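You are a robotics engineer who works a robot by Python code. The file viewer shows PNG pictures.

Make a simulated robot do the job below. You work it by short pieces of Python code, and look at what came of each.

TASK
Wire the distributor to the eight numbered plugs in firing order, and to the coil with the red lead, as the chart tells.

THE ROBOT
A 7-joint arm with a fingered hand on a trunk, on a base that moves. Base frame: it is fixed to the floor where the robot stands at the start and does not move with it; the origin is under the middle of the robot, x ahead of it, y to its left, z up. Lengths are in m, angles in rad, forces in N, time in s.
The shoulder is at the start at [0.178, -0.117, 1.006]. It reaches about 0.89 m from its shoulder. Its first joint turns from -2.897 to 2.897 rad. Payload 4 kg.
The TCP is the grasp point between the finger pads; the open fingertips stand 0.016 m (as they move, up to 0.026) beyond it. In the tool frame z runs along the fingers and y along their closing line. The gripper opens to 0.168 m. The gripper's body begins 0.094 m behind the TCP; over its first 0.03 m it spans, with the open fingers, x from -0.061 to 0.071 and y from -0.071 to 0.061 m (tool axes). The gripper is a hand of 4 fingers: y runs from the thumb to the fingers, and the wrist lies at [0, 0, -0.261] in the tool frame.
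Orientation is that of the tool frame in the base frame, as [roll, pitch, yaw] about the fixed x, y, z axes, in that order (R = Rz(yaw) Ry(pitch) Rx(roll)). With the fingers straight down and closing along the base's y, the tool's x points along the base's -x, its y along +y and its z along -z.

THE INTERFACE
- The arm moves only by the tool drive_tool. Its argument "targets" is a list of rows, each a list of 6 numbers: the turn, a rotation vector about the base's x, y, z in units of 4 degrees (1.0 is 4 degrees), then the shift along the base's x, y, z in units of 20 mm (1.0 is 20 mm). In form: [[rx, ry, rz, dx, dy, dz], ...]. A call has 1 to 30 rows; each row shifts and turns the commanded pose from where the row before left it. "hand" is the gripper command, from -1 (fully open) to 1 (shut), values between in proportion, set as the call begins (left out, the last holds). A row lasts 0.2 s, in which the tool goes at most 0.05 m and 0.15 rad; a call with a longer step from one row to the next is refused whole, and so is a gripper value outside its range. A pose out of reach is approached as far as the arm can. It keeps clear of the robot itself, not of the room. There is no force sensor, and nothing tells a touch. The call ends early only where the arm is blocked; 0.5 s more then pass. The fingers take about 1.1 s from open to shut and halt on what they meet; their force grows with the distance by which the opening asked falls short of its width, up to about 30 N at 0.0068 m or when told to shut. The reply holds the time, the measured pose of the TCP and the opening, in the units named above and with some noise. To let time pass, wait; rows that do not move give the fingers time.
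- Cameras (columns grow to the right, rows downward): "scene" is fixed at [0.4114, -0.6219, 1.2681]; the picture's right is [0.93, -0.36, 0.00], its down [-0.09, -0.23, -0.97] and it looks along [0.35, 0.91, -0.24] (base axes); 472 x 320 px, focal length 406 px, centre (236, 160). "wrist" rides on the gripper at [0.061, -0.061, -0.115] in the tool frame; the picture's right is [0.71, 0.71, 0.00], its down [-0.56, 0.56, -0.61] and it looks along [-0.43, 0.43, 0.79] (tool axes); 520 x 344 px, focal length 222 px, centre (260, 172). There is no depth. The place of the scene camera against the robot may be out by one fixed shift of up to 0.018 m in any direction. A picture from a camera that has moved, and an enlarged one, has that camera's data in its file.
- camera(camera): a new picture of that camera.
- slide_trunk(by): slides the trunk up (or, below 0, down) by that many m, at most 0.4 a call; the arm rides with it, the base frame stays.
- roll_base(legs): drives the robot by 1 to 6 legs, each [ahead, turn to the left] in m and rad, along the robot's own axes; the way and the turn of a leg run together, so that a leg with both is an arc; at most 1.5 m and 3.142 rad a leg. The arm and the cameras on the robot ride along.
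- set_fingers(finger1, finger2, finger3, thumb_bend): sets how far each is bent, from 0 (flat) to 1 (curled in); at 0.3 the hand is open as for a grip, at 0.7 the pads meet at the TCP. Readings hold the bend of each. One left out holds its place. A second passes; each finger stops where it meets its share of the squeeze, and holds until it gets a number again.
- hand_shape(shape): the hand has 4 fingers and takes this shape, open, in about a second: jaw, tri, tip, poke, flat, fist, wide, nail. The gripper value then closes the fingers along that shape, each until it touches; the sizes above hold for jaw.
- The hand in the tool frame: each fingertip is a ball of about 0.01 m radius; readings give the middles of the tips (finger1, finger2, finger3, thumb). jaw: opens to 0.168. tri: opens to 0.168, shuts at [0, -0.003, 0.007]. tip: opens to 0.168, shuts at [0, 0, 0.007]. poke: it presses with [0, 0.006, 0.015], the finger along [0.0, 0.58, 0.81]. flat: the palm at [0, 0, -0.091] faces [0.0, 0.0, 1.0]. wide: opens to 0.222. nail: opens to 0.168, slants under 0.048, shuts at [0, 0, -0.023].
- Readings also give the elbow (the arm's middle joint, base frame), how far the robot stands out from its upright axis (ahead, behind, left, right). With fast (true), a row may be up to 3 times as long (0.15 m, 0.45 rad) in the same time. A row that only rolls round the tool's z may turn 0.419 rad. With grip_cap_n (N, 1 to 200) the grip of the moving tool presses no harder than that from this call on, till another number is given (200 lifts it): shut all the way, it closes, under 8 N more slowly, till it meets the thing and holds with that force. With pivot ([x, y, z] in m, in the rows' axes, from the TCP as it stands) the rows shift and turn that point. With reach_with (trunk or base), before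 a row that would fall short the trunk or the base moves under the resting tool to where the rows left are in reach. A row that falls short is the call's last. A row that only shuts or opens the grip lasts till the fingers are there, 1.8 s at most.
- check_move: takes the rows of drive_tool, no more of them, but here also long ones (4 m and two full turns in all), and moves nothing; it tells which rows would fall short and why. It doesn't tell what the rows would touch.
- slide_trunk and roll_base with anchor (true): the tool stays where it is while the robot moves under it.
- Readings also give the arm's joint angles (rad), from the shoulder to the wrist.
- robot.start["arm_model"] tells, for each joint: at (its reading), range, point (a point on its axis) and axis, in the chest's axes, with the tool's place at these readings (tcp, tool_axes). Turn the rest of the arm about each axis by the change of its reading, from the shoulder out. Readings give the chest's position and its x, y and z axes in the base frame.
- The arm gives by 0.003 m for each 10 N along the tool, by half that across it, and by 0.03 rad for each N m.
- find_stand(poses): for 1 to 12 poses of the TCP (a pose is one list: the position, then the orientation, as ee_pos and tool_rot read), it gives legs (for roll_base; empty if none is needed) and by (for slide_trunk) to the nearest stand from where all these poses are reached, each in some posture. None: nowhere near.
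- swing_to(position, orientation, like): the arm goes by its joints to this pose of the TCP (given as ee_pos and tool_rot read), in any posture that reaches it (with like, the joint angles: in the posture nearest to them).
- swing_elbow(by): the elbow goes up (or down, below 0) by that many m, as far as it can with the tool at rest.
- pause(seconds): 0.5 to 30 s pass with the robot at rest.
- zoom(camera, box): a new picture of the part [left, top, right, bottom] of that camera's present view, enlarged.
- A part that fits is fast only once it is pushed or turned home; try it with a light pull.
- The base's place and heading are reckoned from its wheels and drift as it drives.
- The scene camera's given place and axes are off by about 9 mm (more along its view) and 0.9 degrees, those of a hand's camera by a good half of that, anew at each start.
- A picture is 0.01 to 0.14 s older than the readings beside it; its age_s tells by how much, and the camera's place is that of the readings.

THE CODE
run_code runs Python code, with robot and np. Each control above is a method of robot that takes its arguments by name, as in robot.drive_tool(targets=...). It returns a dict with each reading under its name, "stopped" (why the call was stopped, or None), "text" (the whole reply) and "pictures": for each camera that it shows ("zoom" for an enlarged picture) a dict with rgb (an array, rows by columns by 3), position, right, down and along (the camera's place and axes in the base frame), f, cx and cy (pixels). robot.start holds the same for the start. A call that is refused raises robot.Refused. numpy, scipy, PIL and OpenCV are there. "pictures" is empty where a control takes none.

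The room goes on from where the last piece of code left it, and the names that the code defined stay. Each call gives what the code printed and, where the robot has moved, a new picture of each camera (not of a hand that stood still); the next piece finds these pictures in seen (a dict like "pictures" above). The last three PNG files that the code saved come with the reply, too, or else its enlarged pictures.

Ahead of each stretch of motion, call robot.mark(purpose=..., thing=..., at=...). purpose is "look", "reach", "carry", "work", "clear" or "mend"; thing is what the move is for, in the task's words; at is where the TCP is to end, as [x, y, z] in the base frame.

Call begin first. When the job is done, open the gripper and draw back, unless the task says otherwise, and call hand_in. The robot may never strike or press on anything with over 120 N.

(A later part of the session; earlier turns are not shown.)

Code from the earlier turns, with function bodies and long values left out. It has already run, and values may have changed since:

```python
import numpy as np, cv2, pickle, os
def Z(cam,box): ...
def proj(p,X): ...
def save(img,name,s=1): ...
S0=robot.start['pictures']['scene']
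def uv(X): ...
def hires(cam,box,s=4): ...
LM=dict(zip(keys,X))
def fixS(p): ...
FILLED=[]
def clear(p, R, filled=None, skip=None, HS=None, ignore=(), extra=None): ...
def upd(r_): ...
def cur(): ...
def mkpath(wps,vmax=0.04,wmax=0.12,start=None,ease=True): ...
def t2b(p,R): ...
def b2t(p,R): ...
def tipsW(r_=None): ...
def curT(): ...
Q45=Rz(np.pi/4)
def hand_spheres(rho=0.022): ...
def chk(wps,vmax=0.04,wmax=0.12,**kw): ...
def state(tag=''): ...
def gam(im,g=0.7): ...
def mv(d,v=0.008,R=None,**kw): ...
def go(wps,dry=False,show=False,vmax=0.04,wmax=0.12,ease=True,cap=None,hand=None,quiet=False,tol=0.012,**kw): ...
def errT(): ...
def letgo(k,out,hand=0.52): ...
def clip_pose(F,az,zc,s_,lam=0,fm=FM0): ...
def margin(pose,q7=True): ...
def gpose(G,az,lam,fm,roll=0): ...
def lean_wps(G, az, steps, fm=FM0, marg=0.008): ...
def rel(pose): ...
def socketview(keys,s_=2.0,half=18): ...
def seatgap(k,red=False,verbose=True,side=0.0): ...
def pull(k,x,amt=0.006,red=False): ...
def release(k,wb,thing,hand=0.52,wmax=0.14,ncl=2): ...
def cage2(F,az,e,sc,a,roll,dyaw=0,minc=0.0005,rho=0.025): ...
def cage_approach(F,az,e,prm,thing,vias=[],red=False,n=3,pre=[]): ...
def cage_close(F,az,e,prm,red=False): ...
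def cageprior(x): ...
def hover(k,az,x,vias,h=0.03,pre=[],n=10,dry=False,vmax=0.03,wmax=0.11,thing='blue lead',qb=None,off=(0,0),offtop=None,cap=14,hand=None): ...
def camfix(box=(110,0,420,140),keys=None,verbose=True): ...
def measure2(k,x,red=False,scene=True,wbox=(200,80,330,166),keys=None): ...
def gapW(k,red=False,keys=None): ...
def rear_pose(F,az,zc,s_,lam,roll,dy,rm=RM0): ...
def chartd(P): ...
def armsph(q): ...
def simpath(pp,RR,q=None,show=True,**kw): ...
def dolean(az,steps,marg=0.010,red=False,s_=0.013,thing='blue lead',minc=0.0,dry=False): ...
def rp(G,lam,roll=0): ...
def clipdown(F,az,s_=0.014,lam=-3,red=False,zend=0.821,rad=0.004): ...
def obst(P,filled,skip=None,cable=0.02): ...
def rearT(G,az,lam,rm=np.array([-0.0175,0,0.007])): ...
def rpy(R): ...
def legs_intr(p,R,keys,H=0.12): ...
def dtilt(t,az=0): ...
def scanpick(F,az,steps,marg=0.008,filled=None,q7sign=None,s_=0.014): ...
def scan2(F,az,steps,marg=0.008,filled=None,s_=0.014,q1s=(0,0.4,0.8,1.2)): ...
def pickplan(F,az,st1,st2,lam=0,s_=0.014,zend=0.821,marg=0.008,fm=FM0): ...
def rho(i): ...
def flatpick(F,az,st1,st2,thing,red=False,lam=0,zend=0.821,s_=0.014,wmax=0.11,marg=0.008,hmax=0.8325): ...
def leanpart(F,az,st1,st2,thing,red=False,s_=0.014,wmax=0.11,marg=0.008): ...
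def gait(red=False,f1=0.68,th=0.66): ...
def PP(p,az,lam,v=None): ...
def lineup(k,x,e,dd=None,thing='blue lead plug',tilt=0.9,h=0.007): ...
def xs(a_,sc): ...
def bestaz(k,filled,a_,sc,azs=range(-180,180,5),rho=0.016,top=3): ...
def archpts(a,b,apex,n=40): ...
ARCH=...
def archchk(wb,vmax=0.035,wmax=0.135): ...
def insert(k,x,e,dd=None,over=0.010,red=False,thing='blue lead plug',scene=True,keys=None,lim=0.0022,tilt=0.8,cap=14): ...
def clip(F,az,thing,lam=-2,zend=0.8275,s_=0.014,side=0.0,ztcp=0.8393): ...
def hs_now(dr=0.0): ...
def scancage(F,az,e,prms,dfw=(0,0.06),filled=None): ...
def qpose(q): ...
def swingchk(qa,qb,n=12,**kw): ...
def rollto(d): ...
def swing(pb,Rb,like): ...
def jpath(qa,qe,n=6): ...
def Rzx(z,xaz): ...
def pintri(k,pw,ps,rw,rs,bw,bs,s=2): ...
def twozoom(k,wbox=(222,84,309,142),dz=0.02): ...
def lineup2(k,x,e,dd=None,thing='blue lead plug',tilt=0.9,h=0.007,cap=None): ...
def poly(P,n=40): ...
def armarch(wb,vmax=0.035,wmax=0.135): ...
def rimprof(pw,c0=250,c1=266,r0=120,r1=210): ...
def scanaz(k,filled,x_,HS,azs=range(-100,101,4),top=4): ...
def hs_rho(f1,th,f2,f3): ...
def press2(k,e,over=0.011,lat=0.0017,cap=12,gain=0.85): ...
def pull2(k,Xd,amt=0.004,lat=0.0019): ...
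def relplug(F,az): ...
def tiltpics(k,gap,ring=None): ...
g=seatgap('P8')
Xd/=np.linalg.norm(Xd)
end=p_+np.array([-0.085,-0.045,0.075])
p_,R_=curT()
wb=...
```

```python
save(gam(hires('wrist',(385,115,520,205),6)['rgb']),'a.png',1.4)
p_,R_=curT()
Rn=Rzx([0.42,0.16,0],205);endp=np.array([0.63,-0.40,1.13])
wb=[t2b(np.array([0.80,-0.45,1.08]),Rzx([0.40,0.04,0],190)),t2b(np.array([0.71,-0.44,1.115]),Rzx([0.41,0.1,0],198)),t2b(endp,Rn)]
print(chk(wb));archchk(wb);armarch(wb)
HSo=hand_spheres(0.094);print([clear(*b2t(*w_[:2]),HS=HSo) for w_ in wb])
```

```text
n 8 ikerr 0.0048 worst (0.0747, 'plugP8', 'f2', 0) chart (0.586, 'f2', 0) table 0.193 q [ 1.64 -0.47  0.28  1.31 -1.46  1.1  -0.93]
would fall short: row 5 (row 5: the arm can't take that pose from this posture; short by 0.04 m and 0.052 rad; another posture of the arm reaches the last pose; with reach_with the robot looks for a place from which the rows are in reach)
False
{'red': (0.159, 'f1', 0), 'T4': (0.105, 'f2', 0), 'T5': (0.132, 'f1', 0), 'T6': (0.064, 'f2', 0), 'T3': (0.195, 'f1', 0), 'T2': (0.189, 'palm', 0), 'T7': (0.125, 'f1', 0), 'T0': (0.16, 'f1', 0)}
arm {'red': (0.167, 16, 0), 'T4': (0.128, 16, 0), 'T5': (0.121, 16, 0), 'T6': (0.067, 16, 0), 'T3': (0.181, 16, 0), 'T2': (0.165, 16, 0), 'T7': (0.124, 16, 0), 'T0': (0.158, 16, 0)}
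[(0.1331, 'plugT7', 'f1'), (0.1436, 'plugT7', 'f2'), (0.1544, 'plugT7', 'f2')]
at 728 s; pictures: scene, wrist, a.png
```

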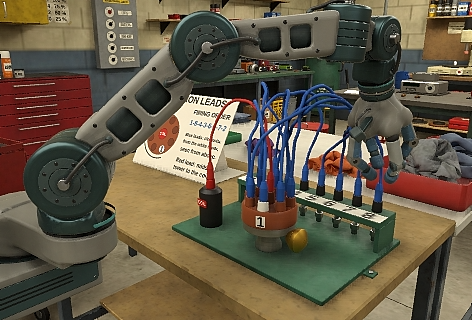

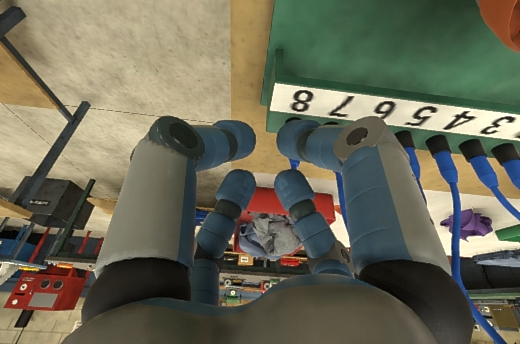

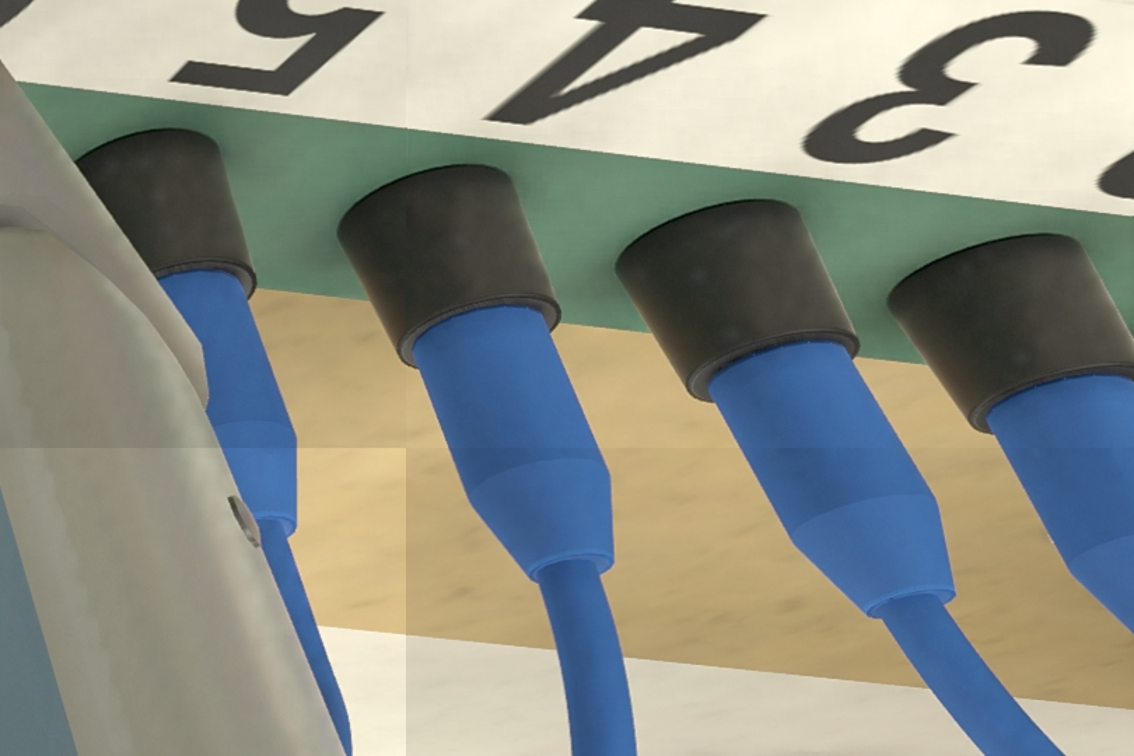

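```python
wb=[t2b(np.array([0.80,-0.44,1.08]),Rzx([0.43,0.0,0],186)),t2b(np.array([0.71,-0.43,1.115]),Rzx([0.47,-0.01,0],186)),t2b(np.array([0.62,-0.39,1.14]),Rzx([0.5,-0.02,0],186))]
ok=chk(wb,vmax=0.035);archchk(wb);armarch(wb)
rows,pp,RR=mkpath(wb,0.035,0.12);mn=9
for p,R in zip(pp,RR):
    p,R=b2t(p,R);P=HSo[0]@R.T+p;mn=min(mn,(np.linalg.norm(P[:,None]-ARCH['T6'][None],axis=2).min(1)-HSo[1]).min())
print('open hand to arch',mn)
if ok:
    robot.mark(purpose='clear',thing='hand away from the wired distributor',at=[float(v) for v in wb[-1][0]])
    go(wb,vmax=0.035,hand=-1);state()
    save(hires('scene',(90,60,400,290),4)['rgb'],'a.png')
```

```text
n 10 ikerr 0.0001 worst (0.0747, 'plugP8', 'f2', 0) chart (0.586, 'f2', 0) table 0.193 q [ 2.01 -1.02  0.09  1.54 -0.87  1.01 -1.  ]
every row is in reach
{'red': (0.159, 'f1', 0), 'T4': (0.105, 'f2', 0), 'T5': (0.132, 'f1', 0), 'T6': (0.064, 'f2', 0), 'T3': (0.195, 'f1', 0), 'T2': (0.189, 'palm', 0), 'T7': (0.125, 'f1', 0), 'T0': (0.16, 'f1', 0)}
arm {'red': (0.167, 16, 0), 'T4': (0.128, 16, 0), 'T5': (0.121, 16, 0), 'T6': (0.067, 16, 0), 'T3': (0.181, 16, 0), 'T2': (0.165, 16, 0), 'T7': (0.124, 16, 0), 'T0': (0.158, 16, 0)}
open hand to arch 0.025020980181220506
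t 730.7 at [ 0.6201 -0.3901  1.1406] err [ 0.1 -0.1  0.6] q [ 1.99 -1.01  0.08  1.55 -0.86  1.02 -1.  ]
 t 730.7 err [ 0.1 -0.1  0.6] gap 0.168 rho/z f1,th,f2,f3: 94.6/6.9 92.7/7.3 94.3/6.6 93.9/6.8 h [1.0976 1.1057 1.1637 1.1713]
at 731 s; pictures: scene, wrist, a.png
```

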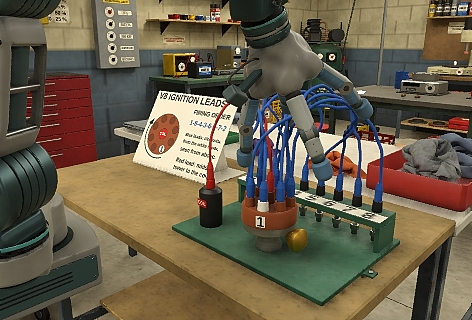

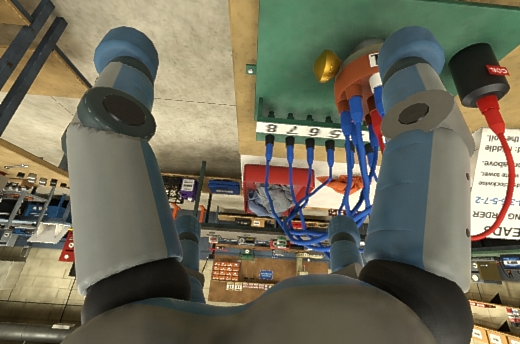

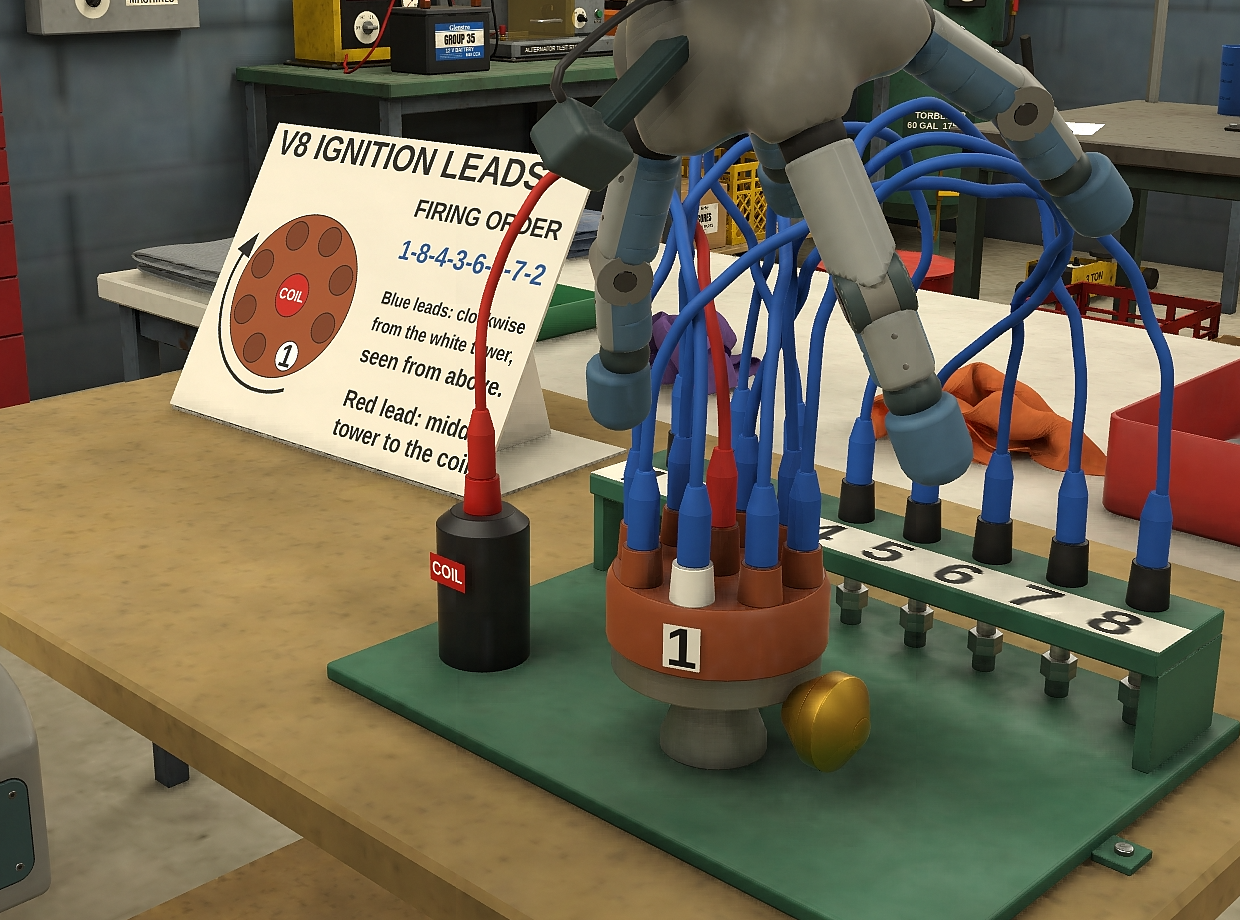

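```python
for k in ['T0','T1','T7','T6','C','P4','P5','P6','P7','P8']: seatgap(k,red=(k=='C'))
save(gam(hires('wrist',(255,60,405,190),6)['rgb']),'a.png',1.3)
ims=[]
for k in ['T0','T1','T7','T6','C','coil','P4','P5','P6','P7','P8','T3']:
    u,v=proj(fixS(S0),LM[k]+[0,0,0.004]);p=Z('scene',[u-39,v-26,u+39,v+27]);pp_=fixS(p);c=proj(pp_,LM[k]).astype(int)
    im=cv2.resize(gam(p['rgb'])[c[1]-45:c[1]+25,c[0]-40:c[0]+40],None,fx=3,fy=3,interpolation=cv2.INTER_CUBIC);cv2.putText(im,k,(4,20),0,0.7,(255,255,0),2);ims.append(im)
save(np.vstack([np.hstack(ims[:6]),np.hstack(ims[6:])]),'b.png')
save(hires('scene',(130,85,245,190),6)['rgb'],'c.png',1.3)
P=np.array([t for t in tipsW()]); print(np.round(uv(P),3))
```

```text
T0 gap mm 0.4 level 1.00
T1 gap mm -0.0 level 1.00
T7 gap mm 0.5 level 1.00
T6 gap mm -0.1 level 1.00
C gap mm 0.3 level 0.89
P4 gap mm -0.3 level 1.00
P5 gap mm -0.1 level 1.00
P6 gap mm -0.0 level 1.00
P7 gap mm 0.1 level 1.00
P8 gap mm -0.3 level 1.00
[[ 0.561 -0.329  1.098]
 [ 0.677 -0.318  1.164]
 [ 0.685 -0.451  1.171]
 [ 0.571 -0.461  1.106]]
at 731 s; pictures: a.png, b.png, c.png
```

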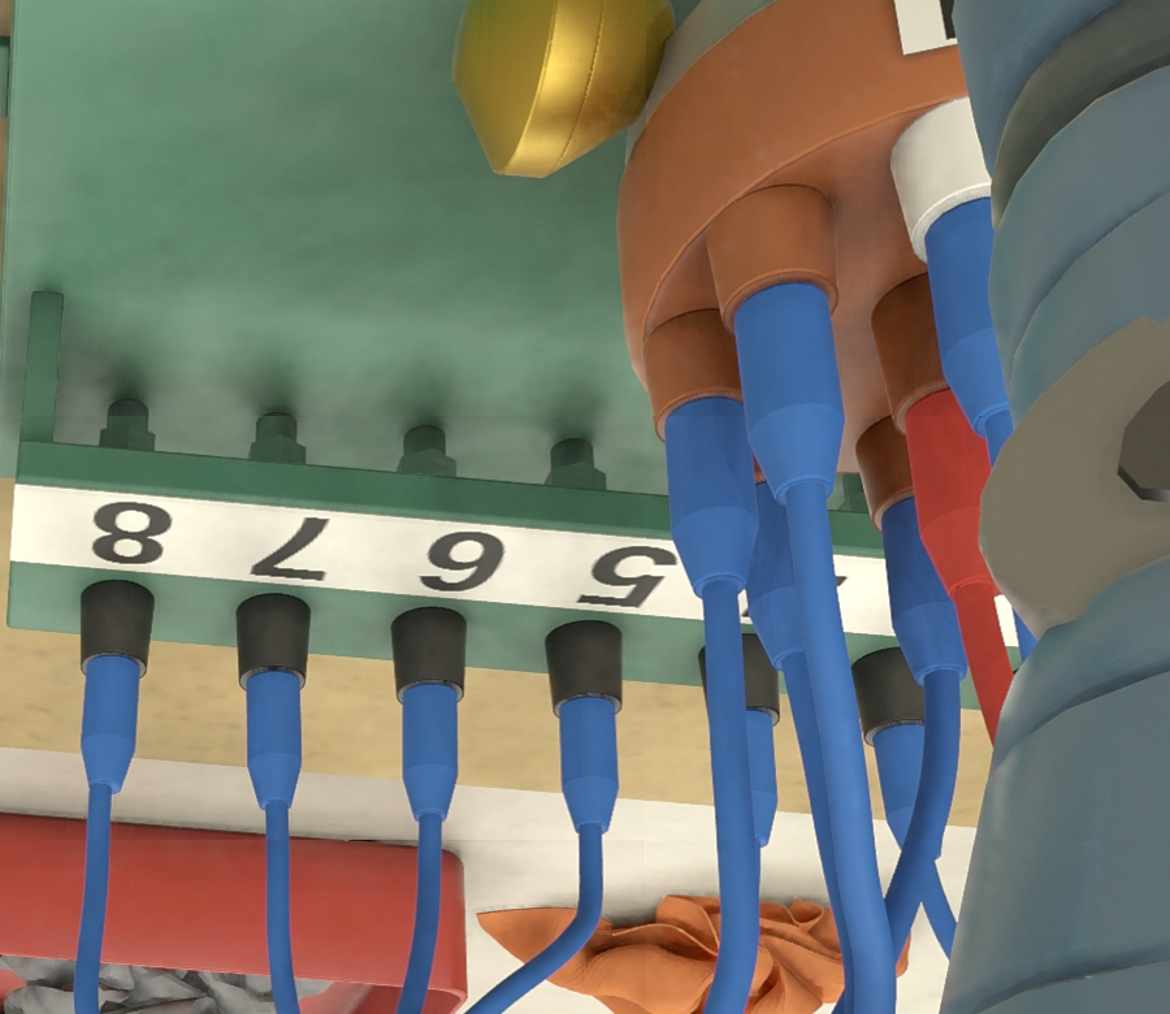

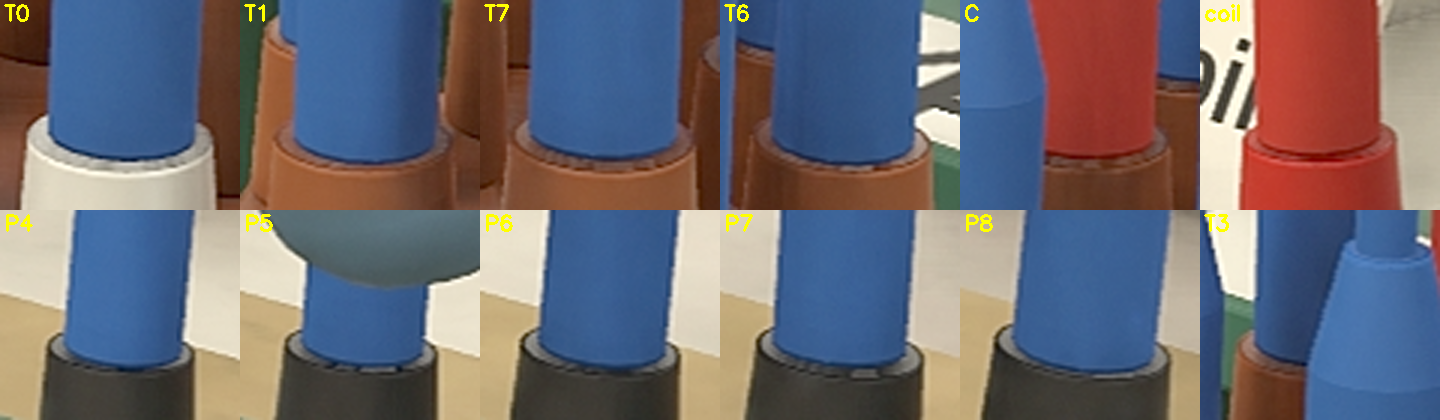

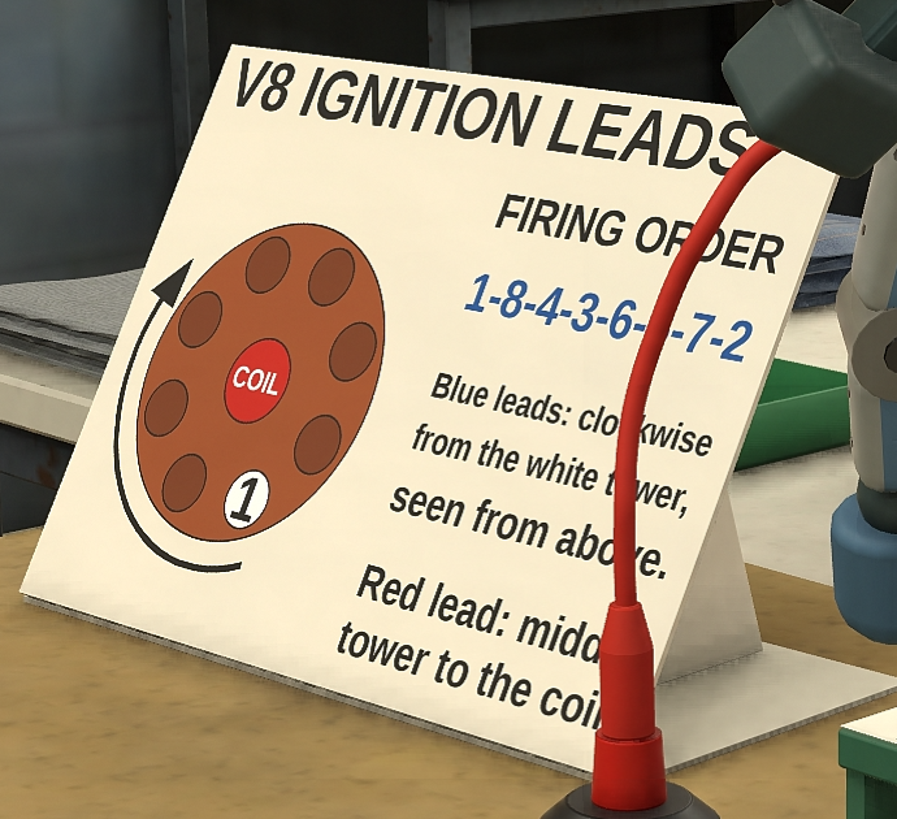

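Request:
hand_in()

```text
Handed in.
```

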